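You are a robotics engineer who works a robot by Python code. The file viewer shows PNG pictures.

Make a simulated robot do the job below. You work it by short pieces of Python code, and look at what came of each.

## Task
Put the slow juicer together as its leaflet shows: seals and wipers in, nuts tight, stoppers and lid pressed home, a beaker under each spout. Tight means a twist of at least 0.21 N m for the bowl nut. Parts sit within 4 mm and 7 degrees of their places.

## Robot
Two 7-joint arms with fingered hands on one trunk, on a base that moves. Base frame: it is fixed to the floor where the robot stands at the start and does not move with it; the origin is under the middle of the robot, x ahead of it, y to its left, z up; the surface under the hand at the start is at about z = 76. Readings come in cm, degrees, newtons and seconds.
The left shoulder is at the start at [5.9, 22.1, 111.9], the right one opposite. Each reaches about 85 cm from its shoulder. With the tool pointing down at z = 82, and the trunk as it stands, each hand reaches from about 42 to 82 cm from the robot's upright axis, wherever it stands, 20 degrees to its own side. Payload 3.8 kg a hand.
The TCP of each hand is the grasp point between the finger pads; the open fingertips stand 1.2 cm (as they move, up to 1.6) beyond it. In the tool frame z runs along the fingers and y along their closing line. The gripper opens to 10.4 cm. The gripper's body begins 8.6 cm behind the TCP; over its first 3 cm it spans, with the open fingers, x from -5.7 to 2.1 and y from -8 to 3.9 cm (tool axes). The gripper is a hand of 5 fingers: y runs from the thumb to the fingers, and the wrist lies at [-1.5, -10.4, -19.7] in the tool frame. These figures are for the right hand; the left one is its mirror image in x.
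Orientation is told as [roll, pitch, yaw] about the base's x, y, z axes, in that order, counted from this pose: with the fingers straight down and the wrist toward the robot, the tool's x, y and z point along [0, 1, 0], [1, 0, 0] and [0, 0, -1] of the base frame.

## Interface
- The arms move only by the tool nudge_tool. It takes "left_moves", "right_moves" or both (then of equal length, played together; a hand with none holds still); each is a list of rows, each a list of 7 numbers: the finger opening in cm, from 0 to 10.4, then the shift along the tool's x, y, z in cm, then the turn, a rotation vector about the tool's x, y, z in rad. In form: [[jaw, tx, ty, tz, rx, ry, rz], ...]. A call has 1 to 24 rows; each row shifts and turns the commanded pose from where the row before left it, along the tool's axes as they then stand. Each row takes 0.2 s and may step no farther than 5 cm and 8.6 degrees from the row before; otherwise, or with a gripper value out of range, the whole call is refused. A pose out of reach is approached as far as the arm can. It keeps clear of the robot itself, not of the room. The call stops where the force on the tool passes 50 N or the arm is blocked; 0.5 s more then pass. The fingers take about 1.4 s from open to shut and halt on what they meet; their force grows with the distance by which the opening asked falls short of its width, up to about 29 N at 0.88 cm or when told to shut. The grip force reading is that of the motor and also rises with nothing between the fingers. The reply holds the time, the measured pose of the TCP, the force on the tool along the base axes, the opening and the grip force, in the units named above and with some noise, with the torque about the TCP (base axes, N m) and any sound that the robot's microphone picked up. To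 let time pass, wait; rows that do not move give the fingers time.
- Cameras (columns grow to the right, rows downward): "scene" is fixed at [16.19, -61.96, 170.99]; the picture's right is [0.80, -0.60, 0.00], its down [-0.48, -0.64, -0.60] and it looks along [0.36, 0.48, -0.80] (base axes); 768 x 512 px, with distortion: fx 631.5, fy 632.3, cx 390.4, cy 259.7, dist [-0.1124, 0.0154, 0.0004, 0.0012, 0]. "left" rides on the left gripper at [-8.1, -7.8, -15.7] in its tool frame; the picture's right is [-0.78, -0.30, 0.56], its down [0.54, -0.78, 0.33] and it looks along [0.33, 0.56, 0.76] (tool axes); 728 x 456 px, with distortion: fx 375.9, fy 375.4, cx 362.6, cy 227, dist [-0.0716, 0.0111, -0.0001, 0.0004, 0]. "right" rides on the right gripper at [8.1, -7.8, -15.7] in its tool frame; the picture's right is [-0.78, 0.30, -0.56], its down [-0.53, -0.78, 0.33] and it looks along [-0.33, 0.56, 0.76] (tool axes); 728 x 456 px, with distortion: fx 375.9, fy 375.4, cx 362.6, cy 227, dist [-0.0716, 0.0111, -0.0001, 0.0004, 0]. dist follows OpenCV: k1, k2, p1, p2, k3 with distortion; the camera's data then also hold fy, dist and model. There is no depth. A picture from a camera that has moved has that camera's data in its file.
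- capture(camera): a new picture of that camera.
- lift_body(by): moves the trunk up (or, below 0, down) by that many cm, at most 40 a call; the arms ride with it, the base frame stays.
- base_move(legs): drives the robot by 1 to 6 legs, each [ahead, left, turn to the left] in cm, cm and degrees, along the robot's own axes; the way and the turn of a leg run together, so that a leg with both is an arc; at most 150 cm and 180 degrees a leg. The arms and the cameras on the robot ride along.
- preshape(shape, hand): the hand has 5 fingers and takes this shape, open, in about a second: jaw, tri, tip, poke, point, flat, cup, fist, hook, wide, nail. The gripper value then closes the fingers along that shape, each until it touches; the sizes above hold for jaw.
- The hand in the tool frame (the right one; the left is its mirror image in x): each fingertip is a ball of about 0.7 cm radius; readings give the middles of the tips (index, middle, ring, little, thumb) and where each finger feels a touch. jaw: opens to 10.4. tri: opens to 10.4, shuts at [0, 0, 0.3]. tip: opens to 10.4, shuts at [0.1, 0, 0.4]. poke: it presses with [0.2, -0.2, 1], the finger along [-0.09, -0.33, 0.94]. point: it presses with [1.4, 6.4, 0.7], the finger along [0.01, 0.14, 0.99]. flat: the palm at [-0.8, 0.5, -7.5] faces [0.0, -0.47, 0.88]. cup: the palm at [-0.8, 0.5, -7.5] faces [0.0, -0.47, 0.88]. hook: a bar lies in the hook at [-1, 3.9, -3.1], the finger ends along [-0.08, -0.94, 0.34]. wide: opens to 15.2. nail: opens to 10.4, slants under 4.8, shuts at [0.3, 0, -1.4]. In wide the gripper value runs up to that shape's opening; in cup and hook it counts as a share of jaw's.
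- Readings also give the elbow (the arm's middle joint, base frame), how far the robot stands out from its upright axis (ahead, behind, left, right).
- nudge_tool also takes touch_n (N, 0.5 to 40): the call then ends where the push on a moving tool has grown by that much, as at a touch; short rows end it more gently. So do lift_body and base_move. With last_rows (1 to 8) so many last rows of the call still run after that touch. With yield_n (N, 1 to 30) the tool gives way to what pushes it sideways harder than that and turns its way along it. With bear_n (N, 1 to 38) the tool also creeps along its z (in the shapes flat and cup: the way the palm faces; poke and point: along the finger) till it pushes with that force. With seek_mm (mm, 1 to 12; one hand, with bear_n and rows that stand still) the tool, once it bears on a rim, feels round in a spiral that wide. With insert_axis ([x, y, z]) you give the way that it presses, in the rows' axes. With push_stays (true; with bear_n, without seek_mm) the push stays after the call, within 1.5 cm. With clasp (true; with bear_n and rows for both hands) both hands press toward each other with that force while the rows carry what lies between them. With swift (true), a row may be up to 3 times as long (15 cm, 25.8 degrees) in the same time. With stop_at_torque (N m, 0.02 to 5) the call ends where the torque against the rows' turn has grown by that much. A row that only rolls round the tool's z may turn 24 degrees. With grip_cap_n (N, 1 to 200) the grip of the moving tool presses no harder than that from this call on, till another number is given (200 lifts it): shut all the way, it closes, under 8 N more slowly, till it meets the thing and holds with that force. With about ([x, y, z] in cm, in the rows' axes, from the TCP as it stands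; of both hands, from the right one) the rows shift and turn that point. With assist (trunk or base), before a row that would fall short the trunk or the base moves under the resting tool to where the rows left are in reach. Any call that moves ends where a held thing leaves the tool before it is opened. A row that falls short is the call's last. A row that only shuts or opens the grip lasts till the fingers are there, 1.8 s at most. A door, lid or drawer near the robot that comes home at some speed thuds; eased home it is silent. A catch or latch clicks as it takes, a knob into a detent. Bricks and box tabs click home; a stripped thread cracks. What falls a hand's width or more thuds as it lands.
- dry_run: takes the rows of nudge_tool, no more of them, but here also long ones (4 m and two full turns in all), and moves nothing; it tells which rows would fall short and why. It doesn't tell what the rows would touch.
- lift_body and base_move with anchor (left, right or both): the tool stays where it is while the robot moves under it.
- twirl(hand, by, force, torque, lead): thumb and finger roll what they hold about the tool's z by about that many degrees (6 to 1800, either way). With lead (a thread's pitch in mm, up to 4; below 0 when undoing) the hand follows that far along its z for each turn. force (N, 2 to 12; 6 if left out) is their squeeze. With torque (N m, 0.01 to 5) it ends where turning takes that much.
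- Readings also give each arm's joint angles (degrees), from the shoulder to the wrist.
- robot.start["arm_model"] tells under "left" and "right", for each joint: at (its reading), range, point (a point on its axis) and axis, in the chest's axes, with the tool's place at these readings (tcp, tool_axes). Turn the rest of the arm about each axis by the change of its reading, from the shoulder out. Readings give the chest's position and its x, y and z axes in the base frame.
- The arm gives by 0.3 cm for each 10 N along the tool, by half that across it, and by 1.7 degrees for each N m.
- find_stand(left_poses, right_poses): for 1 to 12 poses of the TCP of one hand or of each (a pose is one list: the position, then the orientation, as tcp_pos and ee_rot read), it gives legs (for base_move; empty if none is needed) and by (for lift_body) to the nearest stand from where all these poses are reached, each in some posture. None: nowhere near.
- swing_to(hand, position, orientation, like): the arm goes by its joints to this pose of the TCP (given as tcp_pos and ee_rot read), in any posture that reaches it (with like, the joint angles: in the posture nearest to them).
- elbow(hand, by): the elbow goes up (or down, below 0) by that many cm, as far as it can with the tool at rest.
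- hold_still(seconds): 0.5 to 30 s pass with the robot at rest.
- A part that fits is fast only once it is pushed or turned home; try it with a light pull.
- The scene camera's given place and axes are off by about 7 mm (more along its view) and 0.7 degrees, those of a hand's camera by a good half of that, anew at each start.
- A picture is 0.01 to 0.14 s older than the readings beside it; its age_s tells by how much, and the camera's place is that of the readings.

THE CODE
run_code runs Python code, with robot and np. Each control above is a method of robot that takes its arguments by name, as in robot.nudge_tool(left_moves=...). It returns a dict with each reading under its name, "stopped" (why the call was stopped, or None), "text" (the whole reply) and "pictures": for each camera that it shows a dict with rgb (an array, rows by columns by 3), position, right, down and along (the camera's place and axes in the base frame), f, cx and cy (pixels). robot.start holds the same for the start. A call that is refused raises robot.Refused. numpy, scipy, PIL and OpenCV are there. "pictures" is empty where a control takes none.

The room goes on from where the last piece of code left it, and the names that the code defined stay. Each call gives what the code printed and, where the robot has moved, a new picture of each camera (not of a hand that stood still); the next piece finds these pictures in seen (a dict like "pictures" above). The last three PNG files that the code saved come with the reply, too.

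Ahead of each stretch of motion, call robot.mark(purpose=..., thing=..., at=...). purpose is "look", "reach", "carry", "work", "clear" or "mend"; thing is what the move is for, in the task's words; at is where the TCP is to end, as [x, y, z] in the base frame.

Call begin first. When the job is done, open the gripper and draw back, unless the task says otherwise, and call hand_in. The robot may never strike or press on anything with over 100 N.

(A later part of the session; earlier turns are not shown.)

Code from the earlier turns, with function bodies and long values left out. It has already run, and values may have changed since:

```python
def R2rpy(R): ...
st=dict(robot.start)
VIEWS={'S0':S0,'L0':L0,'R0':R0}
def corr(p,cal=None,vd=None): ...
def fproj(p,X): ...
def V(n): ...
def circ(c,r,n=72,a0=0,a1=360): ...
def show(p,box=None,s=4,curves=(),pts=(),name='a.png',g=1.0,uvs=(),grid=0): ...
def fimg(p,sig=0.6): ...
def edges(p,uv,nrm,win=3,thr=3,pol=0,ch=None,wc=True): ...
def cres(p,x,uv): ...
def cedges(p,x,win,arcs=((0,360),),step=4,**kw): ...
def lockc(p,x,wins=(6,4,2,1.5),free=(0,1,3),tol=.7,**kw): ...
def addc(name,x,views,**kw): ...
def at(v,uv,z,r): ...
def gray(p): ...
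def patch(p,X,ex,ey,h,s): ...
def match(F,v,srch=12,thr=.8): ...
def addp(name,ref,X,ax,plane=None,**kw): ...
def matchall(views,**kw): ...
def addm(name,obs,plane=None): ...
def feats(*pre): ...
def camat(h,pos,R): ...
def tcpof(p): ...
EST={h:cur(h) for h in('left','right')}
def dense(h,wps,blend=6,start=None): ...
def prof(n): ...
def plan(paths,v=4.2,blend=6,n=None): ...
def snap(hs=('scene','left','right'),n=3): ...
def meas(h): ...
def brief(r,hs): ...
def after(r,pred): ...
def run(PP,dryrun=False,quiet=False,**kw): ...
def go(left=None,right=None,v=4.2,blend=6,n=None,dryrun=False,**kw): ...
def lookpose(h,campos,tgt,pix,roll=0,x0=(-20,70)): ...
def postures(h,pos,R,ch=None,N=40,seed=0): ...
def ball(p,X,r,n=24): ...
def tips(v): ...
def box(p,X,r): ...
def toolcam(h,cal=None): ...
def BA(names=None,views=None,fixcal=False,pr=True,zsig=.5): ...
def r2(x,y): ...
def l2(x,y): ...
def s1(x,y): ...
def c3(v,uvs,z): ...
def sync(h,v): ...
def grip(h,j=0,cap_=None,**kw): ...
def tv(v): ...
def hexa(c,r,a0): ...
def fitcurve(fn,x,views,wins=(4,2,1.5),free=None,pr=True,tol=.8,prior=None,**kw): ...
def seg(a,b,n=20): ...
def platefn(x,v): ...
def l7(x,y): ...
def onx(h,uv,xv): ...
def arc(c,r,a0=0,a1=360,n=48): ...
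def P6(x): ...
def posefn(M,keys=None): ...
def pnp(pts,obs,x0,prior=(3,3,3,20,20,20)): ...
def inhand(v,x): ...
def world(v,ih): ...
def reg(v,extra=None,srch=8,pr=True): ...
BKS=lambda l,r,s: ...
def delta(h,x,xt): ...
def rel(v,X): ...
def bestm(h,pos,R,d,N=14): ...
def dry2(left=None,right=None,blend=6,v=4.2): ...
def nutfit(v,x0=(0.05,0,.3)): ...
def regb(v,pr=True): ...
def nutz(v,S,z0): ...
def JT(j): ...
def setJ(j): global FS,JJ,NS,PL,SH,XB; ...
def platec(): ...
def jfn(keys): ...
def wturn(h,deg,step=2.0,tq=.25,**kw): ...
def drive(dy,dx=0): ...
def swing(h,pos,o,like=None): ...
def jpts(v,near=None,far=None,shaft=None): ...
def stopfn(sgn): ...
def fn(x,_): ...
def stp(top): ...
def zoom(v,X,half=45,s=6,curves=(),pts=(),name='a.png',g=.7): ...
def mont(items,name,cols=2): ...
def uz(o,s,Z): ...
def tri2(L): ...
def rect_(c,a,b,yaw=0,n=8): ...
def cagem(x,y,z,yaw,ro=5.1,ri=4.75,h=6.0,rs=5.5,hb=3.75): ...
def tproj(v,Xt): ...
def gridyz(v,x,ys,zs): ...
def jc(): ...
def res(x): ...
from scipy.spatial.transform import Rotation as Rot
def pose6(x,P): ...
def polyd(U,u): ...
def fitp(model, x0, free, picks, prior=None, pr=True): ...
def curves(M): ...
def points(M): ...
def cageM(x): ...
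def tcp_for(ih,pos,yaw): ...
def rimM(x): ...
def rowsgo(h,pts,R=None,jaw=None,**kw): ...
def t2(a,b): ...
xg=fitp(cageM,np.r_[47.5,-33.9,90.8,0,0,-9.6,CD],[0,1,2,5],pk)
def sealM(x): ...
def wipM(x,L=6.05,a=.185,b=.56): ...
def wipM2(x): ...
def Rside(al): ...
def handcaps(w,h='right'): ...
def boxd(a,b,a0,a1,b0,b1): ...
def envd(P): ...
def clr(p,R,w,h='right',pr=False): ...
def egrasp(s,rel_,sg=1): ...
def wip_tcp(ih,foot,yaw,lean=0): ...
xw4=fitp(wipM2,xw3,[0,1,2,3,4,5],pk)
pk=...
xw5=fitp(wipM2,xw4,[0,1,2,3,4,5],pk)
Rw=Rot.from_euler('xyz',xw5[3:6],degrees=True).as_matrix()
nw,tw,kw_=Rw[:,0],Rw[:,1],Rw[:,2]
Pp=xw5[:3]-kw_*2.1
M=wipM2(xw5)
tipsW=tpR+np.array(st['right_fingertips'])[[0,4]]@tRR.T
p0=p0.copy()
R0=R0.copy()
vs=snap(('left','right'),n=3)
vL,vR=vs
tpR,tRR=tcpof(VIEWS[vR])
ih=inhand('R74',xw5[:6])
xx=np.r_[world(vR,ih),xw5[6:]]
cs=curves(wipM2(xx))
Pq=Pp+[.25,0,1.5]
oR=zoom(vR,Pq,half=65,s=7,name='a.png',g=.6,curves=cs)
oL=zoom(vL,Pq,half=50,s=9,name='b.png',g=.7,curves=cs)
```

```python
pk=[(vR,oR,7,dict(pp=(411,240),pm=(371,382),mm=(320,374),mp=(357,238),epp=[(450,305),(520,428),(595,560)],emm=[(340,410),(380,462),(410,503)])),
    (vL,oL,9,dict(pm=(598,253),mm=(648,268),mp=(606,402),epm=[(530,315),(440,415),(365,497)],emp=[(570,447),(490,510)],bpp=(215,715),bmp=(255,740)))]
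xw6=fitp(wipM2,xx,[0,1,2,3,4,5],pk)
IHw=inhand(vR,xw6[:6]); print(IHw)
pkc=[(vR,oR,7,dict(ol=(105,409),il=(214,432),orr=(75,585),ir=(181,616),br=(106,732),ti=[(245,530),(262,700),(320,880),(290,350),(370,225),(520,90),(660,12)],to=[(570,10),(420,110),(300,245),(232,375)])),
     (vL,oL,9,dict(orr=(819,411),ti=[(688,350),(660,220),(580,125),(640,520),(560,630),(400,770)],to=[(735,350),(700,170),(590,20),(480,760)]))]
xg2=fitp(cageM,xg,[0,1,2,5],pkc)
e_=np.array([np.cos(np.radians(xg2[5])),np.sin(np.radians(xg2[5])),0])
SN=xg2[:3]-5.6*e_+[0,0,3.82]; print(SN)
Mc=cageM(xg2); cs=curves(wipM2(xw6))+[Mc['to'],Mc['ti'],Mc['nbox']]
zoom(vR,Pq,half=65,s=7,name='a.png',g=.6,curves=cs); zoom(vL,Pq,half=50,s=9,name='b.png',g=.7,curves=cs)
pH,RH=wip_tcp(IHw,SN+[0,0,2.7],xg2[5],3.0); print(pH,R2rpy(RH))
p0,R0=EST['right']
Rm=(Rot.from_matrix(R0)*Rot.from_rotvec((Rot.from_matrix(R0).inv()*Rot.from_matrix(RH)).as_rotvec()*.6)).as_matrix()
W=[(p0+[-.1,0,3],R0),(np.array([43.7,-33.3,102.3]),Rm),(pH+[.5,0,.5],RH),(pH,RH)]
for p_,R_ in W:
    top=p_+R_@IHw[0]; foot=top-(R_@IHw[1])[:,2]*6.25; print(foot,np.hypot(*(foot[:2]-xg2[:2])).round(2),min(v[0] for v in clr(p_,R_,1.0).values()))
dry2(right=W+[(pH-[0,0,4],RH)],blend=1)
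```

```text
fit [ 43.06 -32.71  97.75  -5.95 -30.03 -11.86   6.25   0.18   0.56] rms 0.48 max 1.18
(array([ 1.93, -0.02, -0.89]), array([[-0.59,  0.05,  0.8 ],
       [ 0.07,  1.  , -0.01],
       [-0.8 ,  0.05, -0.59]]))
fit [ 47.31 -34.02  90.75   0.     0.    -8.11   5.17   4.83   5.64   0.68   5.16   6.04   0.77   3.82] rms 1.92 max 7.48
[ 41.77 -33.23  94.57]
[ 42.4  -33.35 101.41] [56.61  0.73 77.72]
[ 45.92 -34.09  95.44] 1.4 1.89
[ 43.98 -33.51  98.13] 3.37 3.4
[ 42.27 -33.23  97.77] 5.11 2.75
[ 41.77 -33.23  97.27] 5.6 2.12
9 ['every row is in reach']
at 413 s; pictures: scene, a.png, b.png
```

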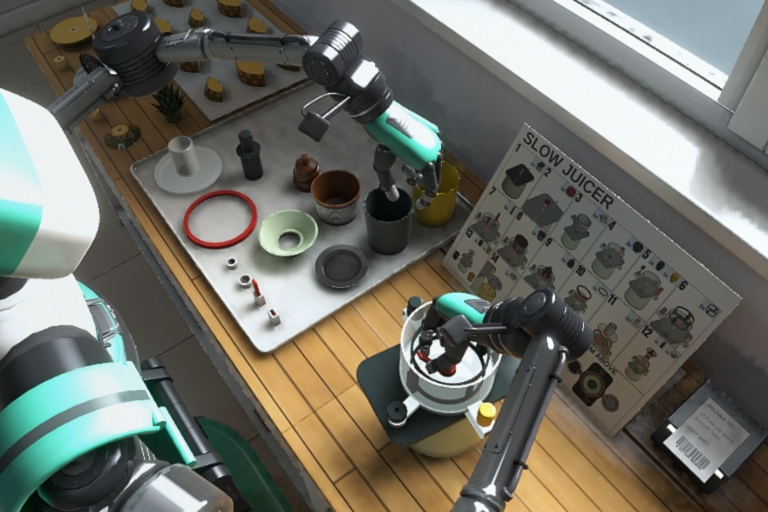

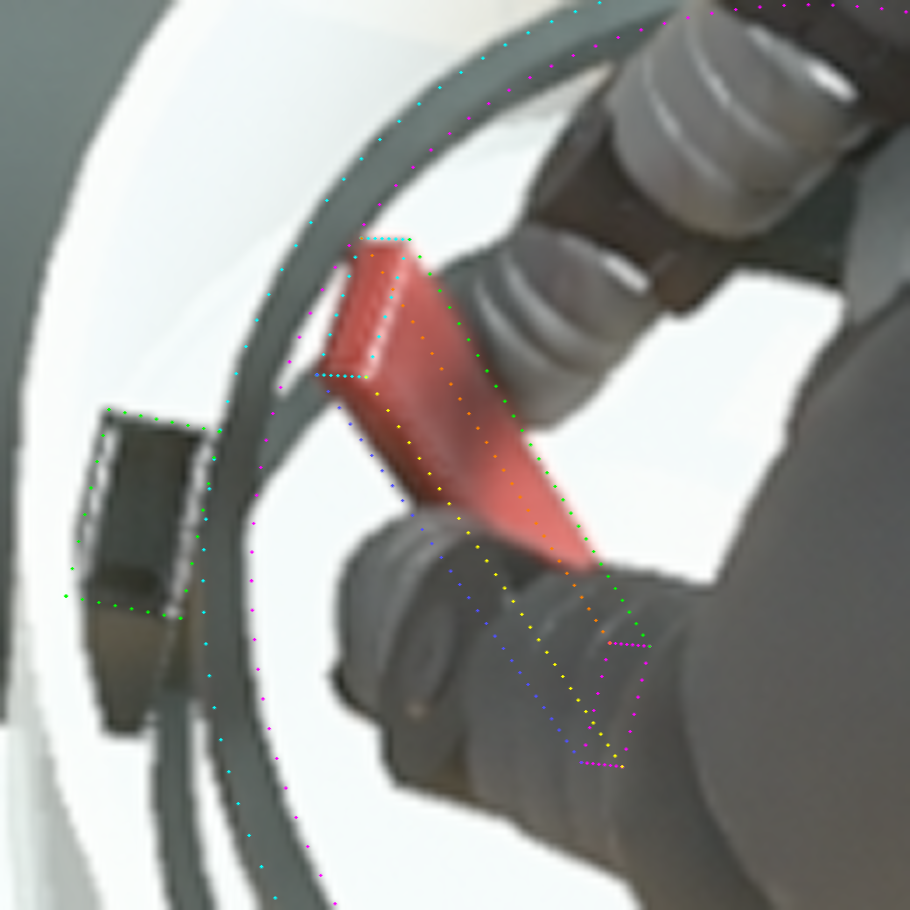

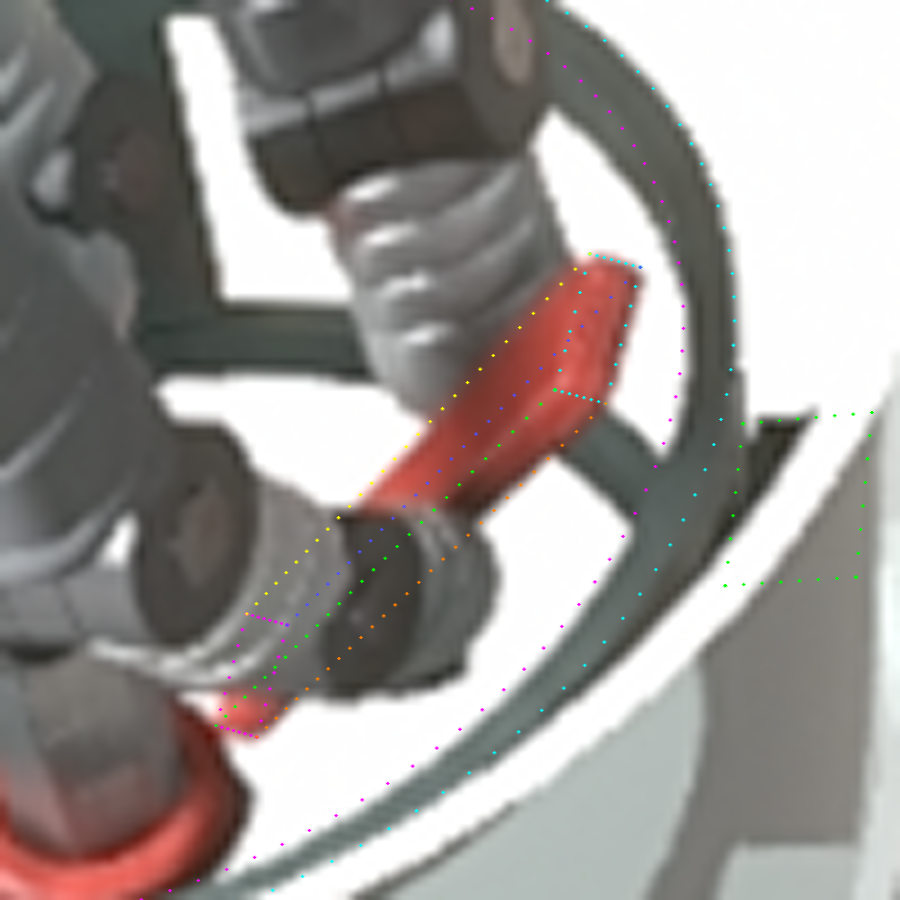

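```python
go(right=W,blend=1,n=12)
vs=snap(('left','right','scene'),n=3); reg(vs[0]); reg(vs[1]); vL,vR,vS=vs
xx=np.r_[world(vR,IHw),xw5[6:]]; print(xx)
cs=curves(wipM2(xx))+[Mc['to'],Mc['nbox']]; Pq=SN+[0,0,4]
oR=zoom(vR,Pq,half=70,s=7,name='a.png',g=.6,curves=cs); oL=zoom(vL,Pq,half=60,s=8,name='b.png',g=.7,curves=cs); oS=zoom(vS,Pq,half=35,s=12,name='c.png',g=.7,curves=cs); print(oR,oL,oS)
```

```text
right tcp [42.23, -33.23, 101.45] [56.3, 0.8, 77.6] F [-0.3, -0.2, 0.0] T [-0.02, -0.01, 0.0] open 1.22 grip 3.6 q [97.5, 56.2, -88.2, 72.2, 150.5, -107.4, -30.8] est [ 42.34 -33.32 101.41] [56.5   0.77 77.68]
  > right_touch: [[0.21, 0.7, 0.25], -, -, -, [0.09, -0.61, 0.27]]
  > right joints allow a turn about the tool's z of: [150.0, -20.0]
  > stops so far: 1
views ['L76', 'R76', 'S76']
L76 n 39 med 0.12 [ 0.02 -0.02  0.03 -0.07 -0.03 -0.02]
R76 n 2 med 0.14 [ 0.02 -0.02  0.01  0.02  0.    0.  ]
[ 41.92 -33.2  103.48  -0.17   2.71  -8.22   6.25   0.18   0.56]
(294, 244) (572, -5) (378, 325)
at 416 s; pictures: scene, right, a.png, b.png, c.png
```

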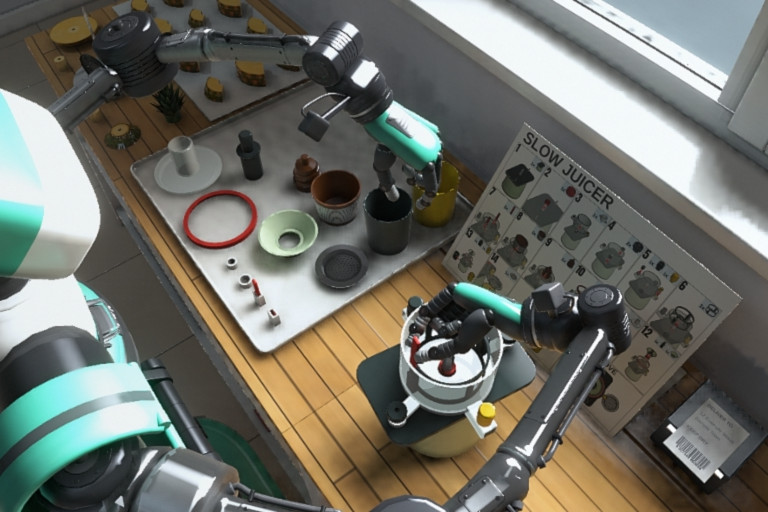

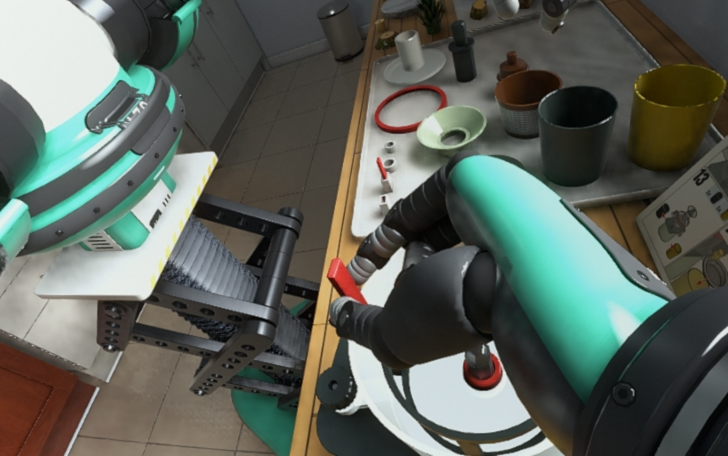

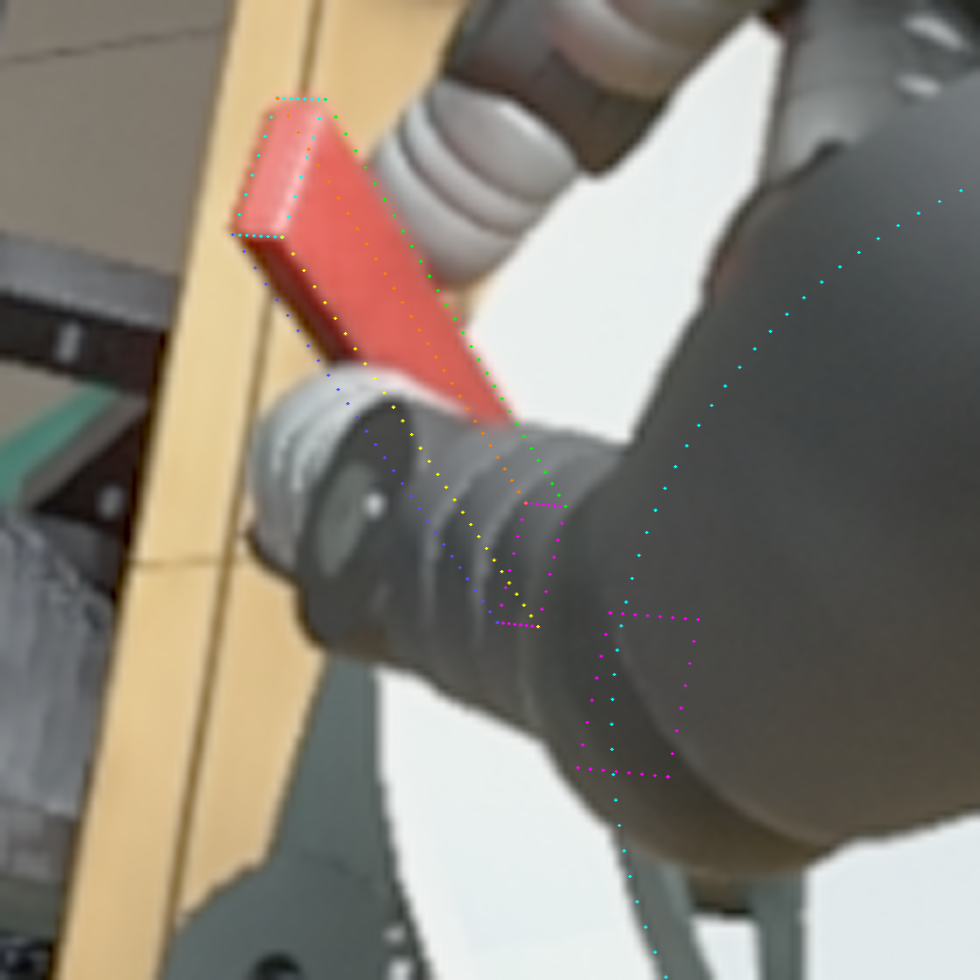

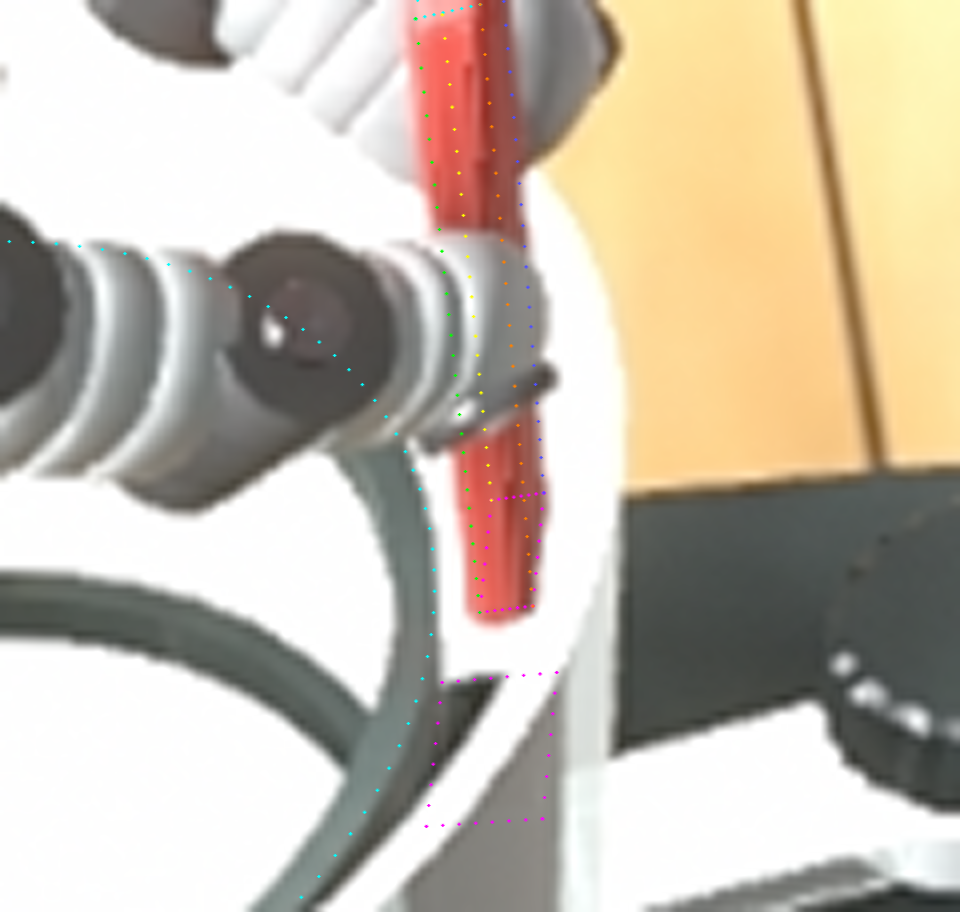

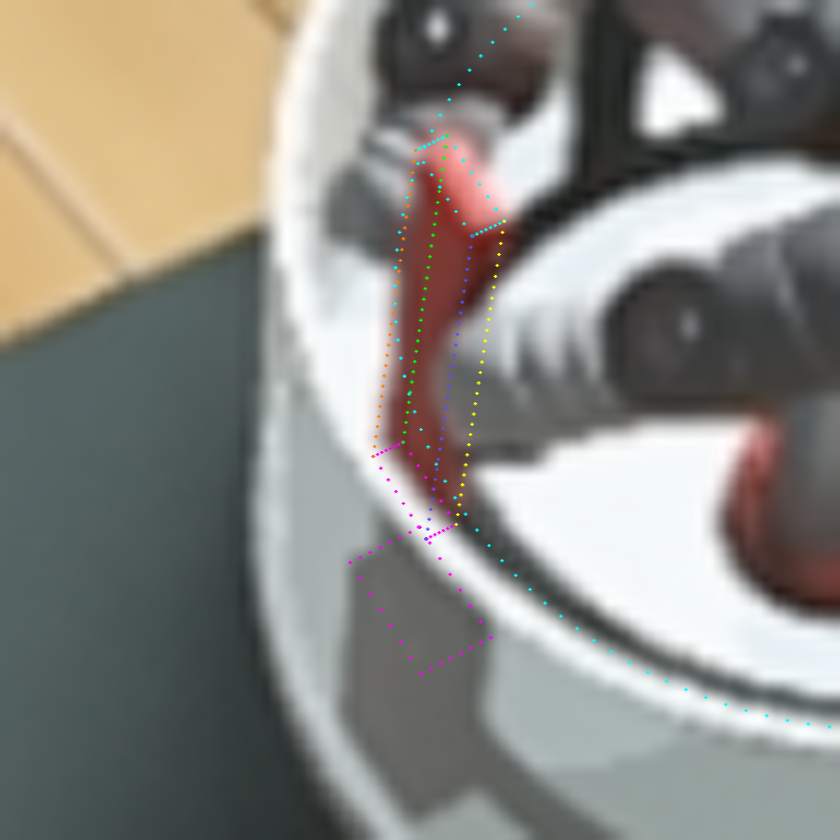

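```python
oL=(572,0)
show(V(vL),box=(610,45,660,125),s=12,name='a.png',g=.8)
show(V(vS),box=(398,330,430,395),s=14,name='b.png',g=.7)
pk=[(vR,oR,7,dict(pp=(324,98),pm=(281,239),mm=(229,232),mp=(272,99),epp=[(372,175),(450,310),(515,422)],emm=[(260,276),(320,355)])),
    (vL,oL,8,dict(epp=[(410,60),(430,210),(455,470),(466,600)],emm=[(520,80),(528,220),(542,450)],bpp=(467,620),bmp=(528,622))),
    (vS,oS,12,dict(pp=(450,130),pm=(518,222),emp=[(412,200),(400,300),(388,420)]))]
xw7=fitp(wipM2,xx,[0,1,2,3,4,5],pk)
foot=lambda x: pose6(x,[0,0,-6.25])
print(foot(xx),foot(xw7),SN)
```

```text
fit [ 41.91 -33.21 103.5    0.55   2.52 -11.32   6.25   0.18   0.56] rms 0.58 max 1.29
[ 41.62 -33.17  97.24] [ 41.66 -33.09  97.26] [ 41.77 -33.23  94.57]
at 416 s; pictures: a.png, b.png
```

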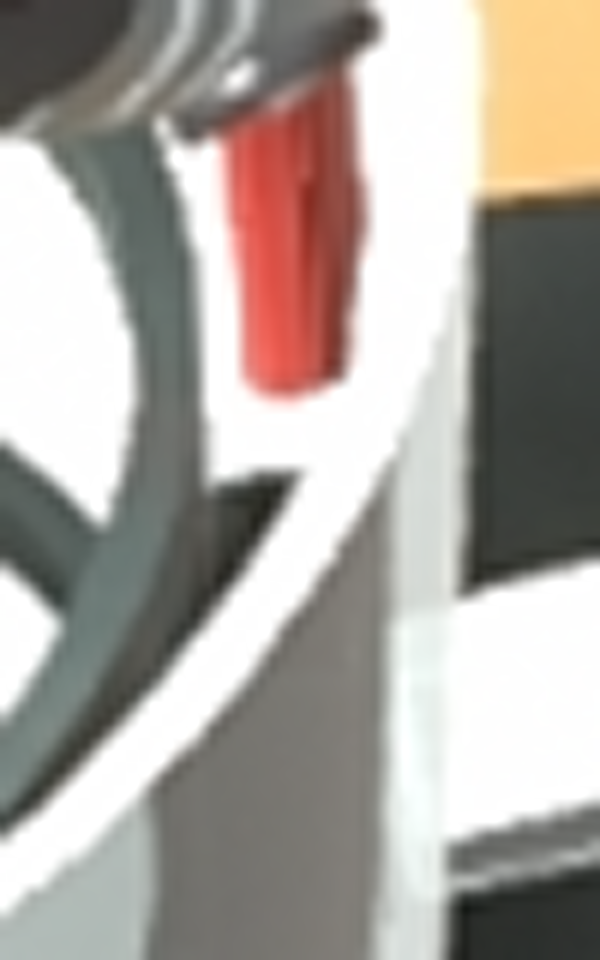

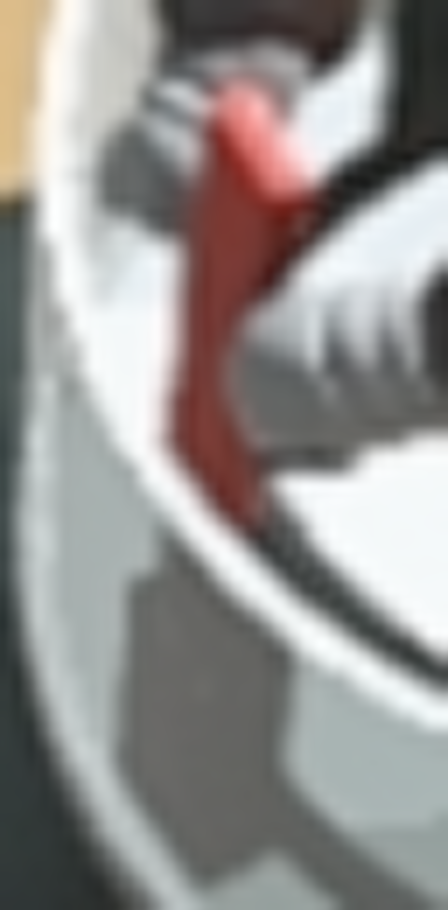

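```python
p0,R0=EST['right']; p0=p0.copy(); R0=R0.copy()
R1=Rot.from_euler('z',1.2,degrees=True).as_matrix()@R0
d=np.array([.1,-.09,0])
go(right=[(p0+d+[0,0,-.4],R1),(p0+d+[0,0,-2.3],R1)],n=5,blend=.2,touch_n=2)
vs=snap(('left','right','scene'),n=4); reg(vs[0]); vL,vR,vS=vs
IHw2=inhand('R76',xw7[:6])
xx=np.r_[world(vR,IHw2),xw5[6:]]; print(xx,foot(xx))
Mw=wipM2(xx); cs=[Mw['bot'],Mw['top'],Mw['epp'],Mw['emm'],Mw['emp'],Mw['epm'],Mc['nbox']]
show(V(vL),box=(605,30,665,125),s=10,name='a.png',g=.7,curves=cs)
show(V(vS),box=(395,335,435,400),s=14,name='b.png',g=.6,curves=cs)
zoom(vR,Pq,half=70,s=5,name='c.png',g=.6,curves=cs)
```

```text
right tcp [42.43, -33.4, 99.08] [56.3, 0.8, 78.8] F [0.0, 0.3, -0.5] T [0.02, -0.01, 0.0] open 1.22 grip 4.1 q [95.0, 54.9, -88.3, 70.4, 148.9, -107.6, -33.9] est [ 42.44 -33.39  99.09] [56.45  0.78 78.83]
  > right_touch: [[0.02, 0.59, 0.28], -, -, -, [0.14, -0.56, 0.21]]
  > right joints allow a turn about the tool's z of: [150.0, -20.0]
  > stops so far: 1
views ['L77', 'R77', 'S77']
L77 n 39 med 0.12 [ 0.02 -0.03  0.03 -0.07 -0.03 -0.02]
[ 42.13 -33.22 101.13   0.62   2.62 -10.27   6.25   0.18   0.56] [ 41.86 -33.11  94.89]
at 418 s; pictures: scene, right, a.png, b.png, c.png
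```

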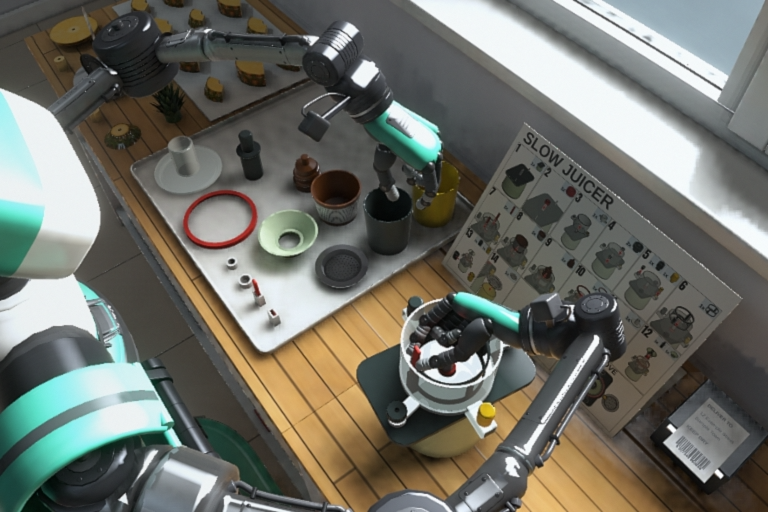

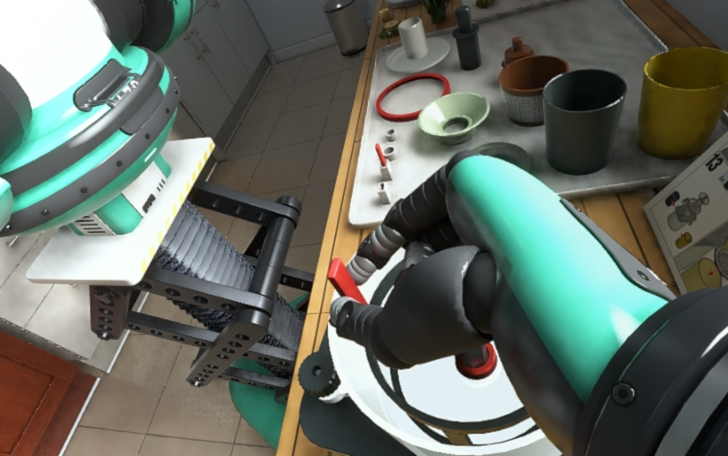

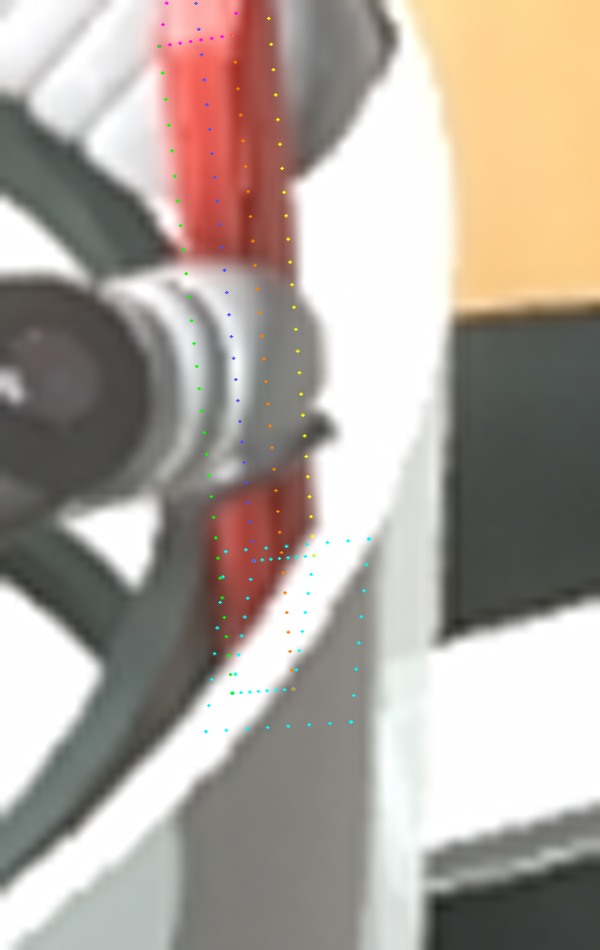

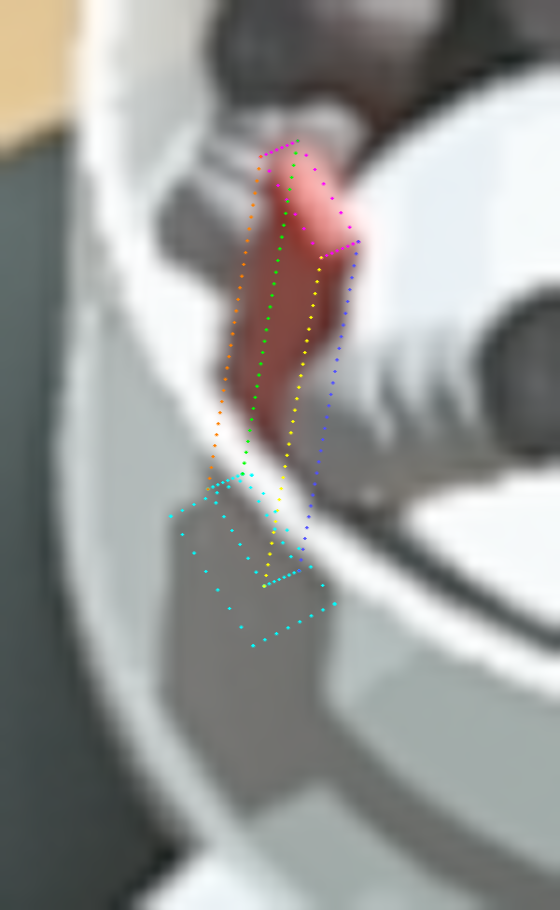

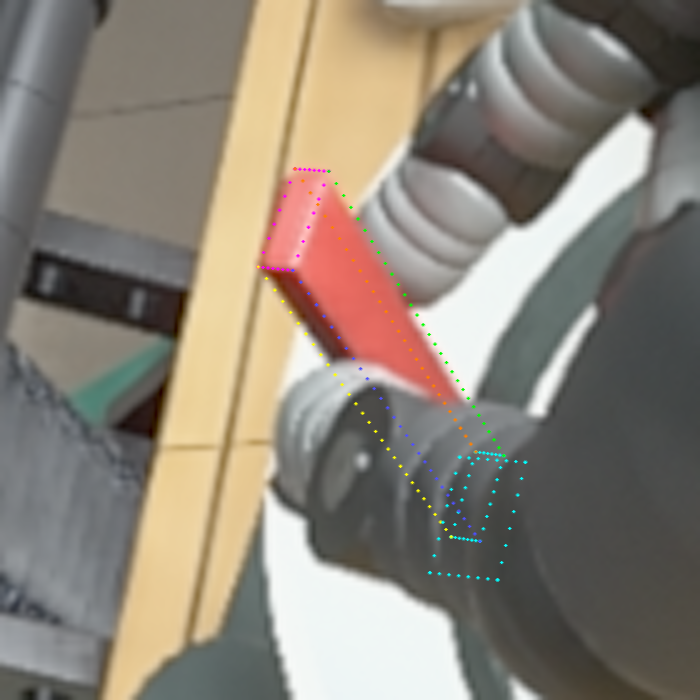

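```python
p0,R0=EST['right']; p0=p0.copy(); R0=R0.copy()
d=np.array([-.11,-.07,0])
r=rowsgo('right',[p0+d,p0+d+[0,0,-.12],p0+d+[0,0,-.3],p0+d+[0,0,-.5],p0+d+[0,0,-.75],p0+d+[0,0,-1.0],p0+d+[0,0,-1.25],p0+d+[0,0,-1.45]],touch_n=1.8)
vs=snap(('left','right','scene'),n=4); reg(vs[0]); vL,vR,vS=vs
xx=np.r_[world(vR,IHw2),xw5[6:]]; print(xx,foot(xx))
Mw=wipM2(xx); cs=[Mw['bot'],Mw['top'],Mw['epp'],Mw['emm'],Mw['emp'],Mw['epm'],Mc['nbox']]
show(V(vL),box=(605,30,665,125),s=10,name='a.png',g=.7,curves=cs)
show(V(vS),box=(395,335,435,400),s=14,name='b.png',g=.6,curves=cs)
zoom(vR,Pq,half=70,s=5,name='c.png',g=.6,curves=cs)
```

```text
right tcp [42.44, -33.58, 97.57] [56.3, 0.8, 78.8] F [1.8, 0.5, -0.3] T [-0.05, -0.11, -0.07] open 0.82 grip 3.2 q [93.5, 54.3, -89.5, 69.2, 148.1, -106.9, -36.4] est [ 42.39 -33.52  97.63] [56.39  0.8  78.8 ]
  > right joints allow a turn about the tool's z of: [160.0, -20.0]
  > stops so far: 1
views ['L78', 'R78', 'S78']
L78 n 39 med 0.11 [ 0.04 -0.03  0.02 -0.08 -0.03 -0.02]
[ 42.23 -33.63  99.75   0.58   2.47 -10.22   6.25   0.18   0.56] [ 41.97 -33.52  93.5 ]
at 420 s; pictures: scene, right, a.png, b.png, c.png
```

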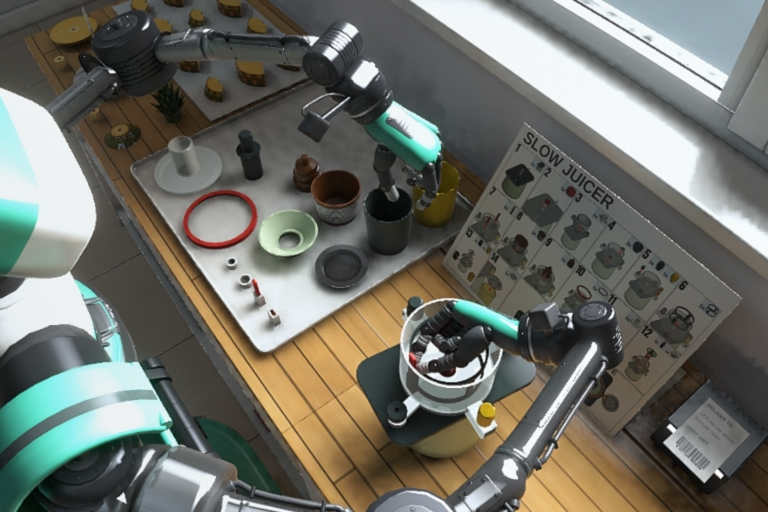

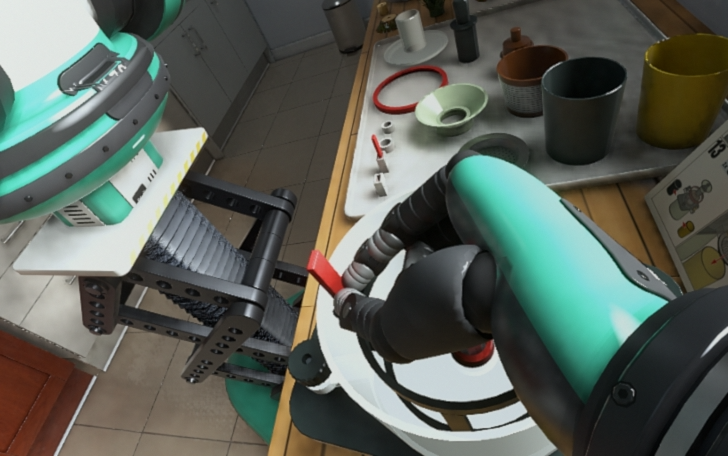

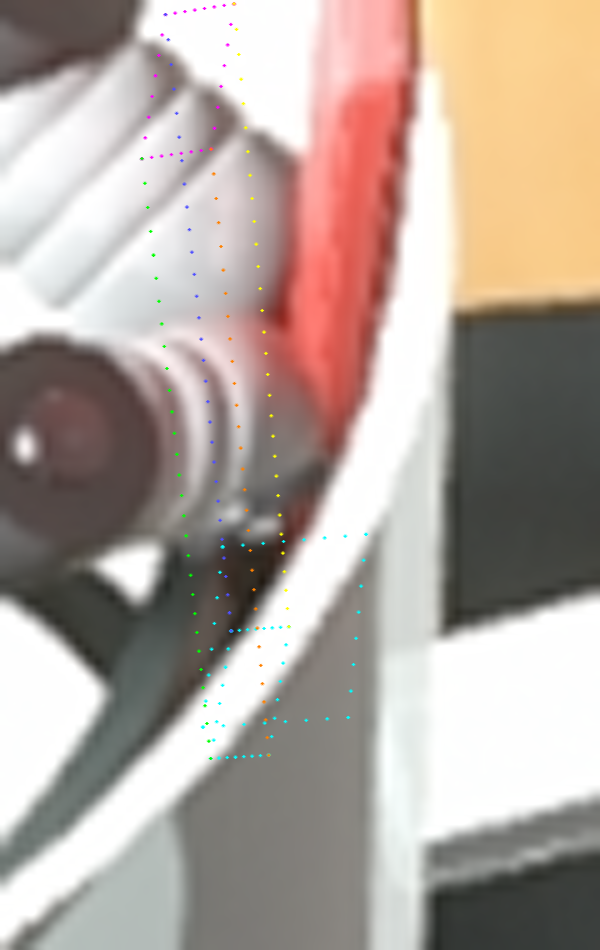

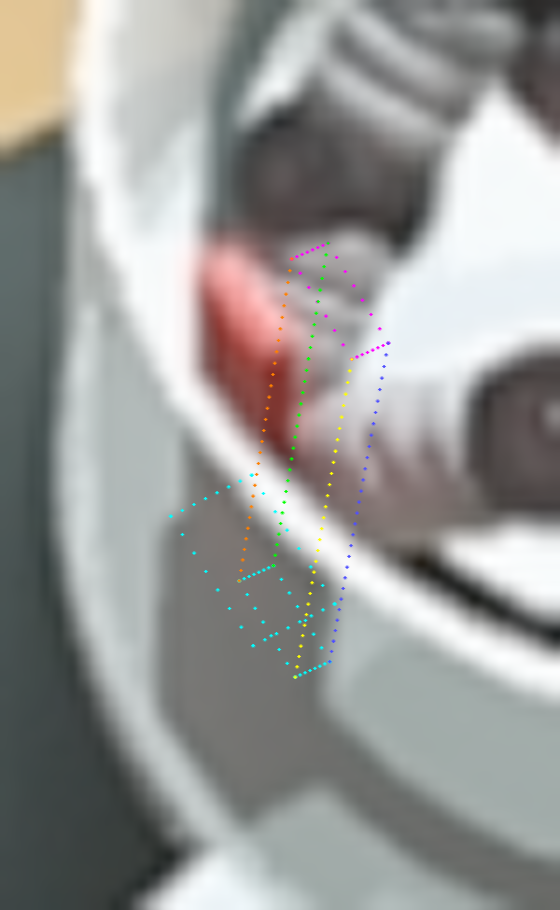

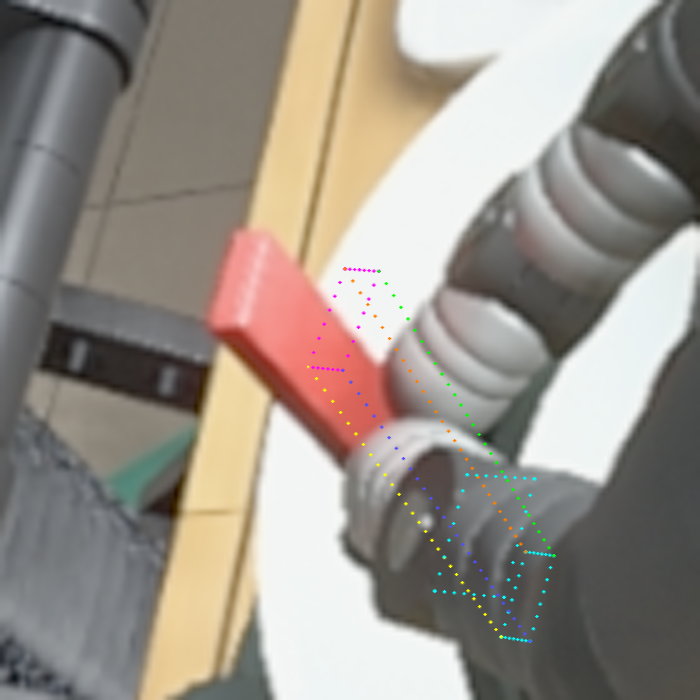

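```python
u=fproj(V(vR),np.array([Pq]))[0]; oR=(int(u[0]-70),int(u[1]-70))
print(st['right_fingertips'],st['right_opening'])
pk=[(vR,oR,5,dict(pp=(268,230),pm=(243,333),mm=(207,322),mp=(235,229),epp=[(320,290),(380,362)],emm=[(250,365),(300,412),(340,450)],epm=[(300,390),(350,440)])),
    (vL,(605,30),10,dict(pp=(345,92),mp=(415,78),emp=[(400,200),(368,350),(342,445)],epm=[(312,100),(298,200),(285,310)])),
    (vS,(395,335),14,dict(pp=(230,234),pm=(294,335),mp=(197,252),emp=[(197,320),(196,370)]))]
xw8=fitp(wipM2,np.r_[41.1,-33.2,100.7,0,-8,-8,6.25,.185,.56],[0,1,2,3,4,5],pk)
print(foot(xw8),SN,(foot(xw8)-SN)@Rot.from_euler('z',xg2[5],degrees=True).as_matrix())
Mw=wipM2(xw8); cs=[Mw['bot'],Mw['top'],Mw['epp'],Mw['emm'],Mw['emp'],Mw['epm'],Mc['nbox']]
show(V(vL),box=(605,15,665,115),s=9,name='a.png',g=.7,curves=cs)
show(V(vS),box=(395,335,435,400),s=14,name='b.png',g=.6,curves=cs)
zoom(vR,Pq,half=70,s=5,name='c.png',g=.6,curves=cs)
```

```text
[[0.27, 0.67, 0.29], [-0.78, -0.27, -5.54], [-2.42, -0.61, -6.23], [-3.68, -0.69, -6.84], [0.01, -0.8, 0.25]] 0.82
fit [ 41.28 -33.35 100.26  -0.09  -5.24  -2.91   6.25   0.18   0.56] rms 0.79 max 2.28
[ 41.85 -33.39  94.04] [ 41.77 -33.23  94.57] [ 0.1  -0.15 -0.53]
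at 420 s; pictures: a.png, b.png, c.png
```

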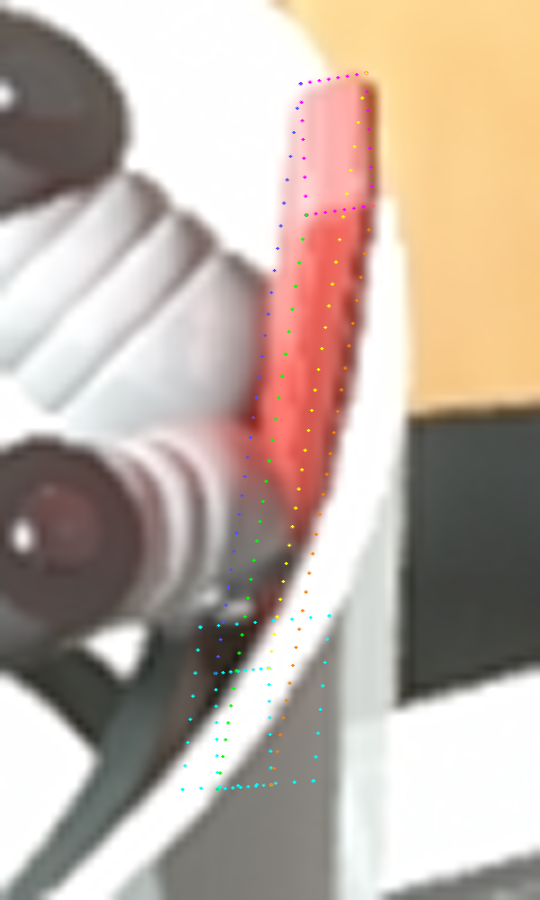

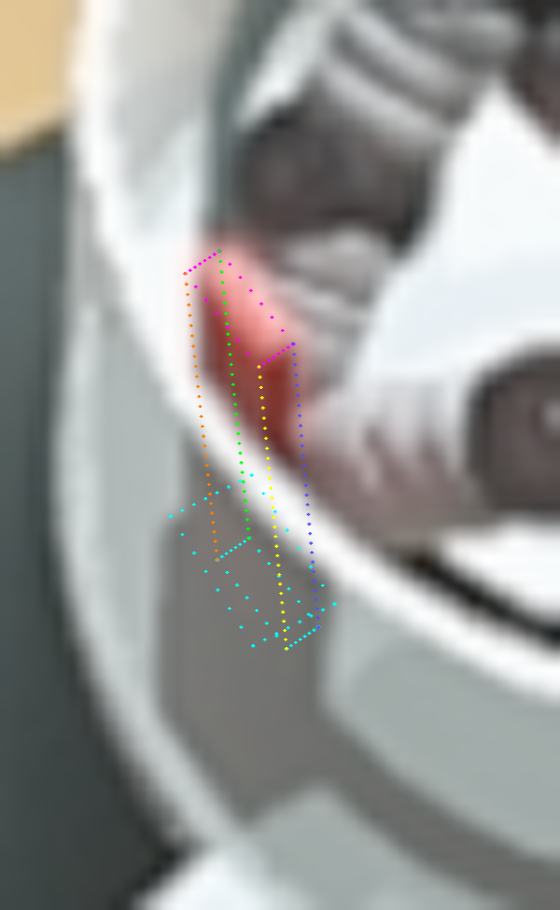

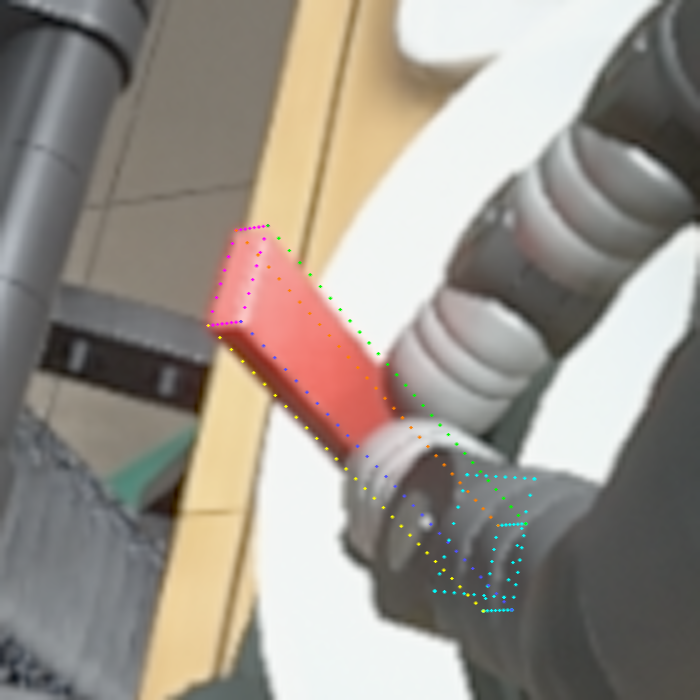

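```python
p0,R0=EST['right']; p0=p0.copy(); R0=R0.copy()
r=rowsgo('right',[p0+e_*.15,p0+e_*.35,p0+e_*.6+[0,0,.1],p0+e_*1.0+[0,0,.4],p0+e_*1.4+[0,0,.9]])
vs=snap(('left','right','scene'),n=4); reg(vs[0]); vL,vR,vS=vs
Ms=wipM2(np.r_[SN+[0,0,-3.7+6.25],0,0,xg2[5],6.25,.185,.56]); cs=[Ms['top'],Mc['nbox']]
show(V(vL),box=(595,15,675,135),s=8,name='a.png',g=.7,curves=cs)
show(V(vS),box=(390,330,440,405),s=12,name='b.png',g=.6,curves=cs)
zoom(vR,Pq,half=70,s=5,name='c.png',g=.6,curves=cs)
```

```text
right tcp [43.06, -33.65, 97.85] [56.4, 0.7, 79.0] F [-3.7, 0.6, 0.4] T [0.03, -0.02, 0.0] open 0.0 grip 3.9 q [93.5, 53.2, -88.9, 67.3, 148.0, -107.9, -36.3] est [ 43.04 -33.58  97.79] [56.32  0.79 78.84]
  > right joints allow a turn about the tool's z of: [160.0, -20.0]
  > stops so far: 1
  > stopped in row 5 (right hand): the held thing left the tool; the commanded pose is now the measured one
views ['L79', 'R79', 'S79']
L79 n 38 med 0.11 [ 0.01 -0.04  0.03 -0.09 -0.03 -0.02]
at 423 s; pictures: scene, right, a.png, b.png, c.png
```

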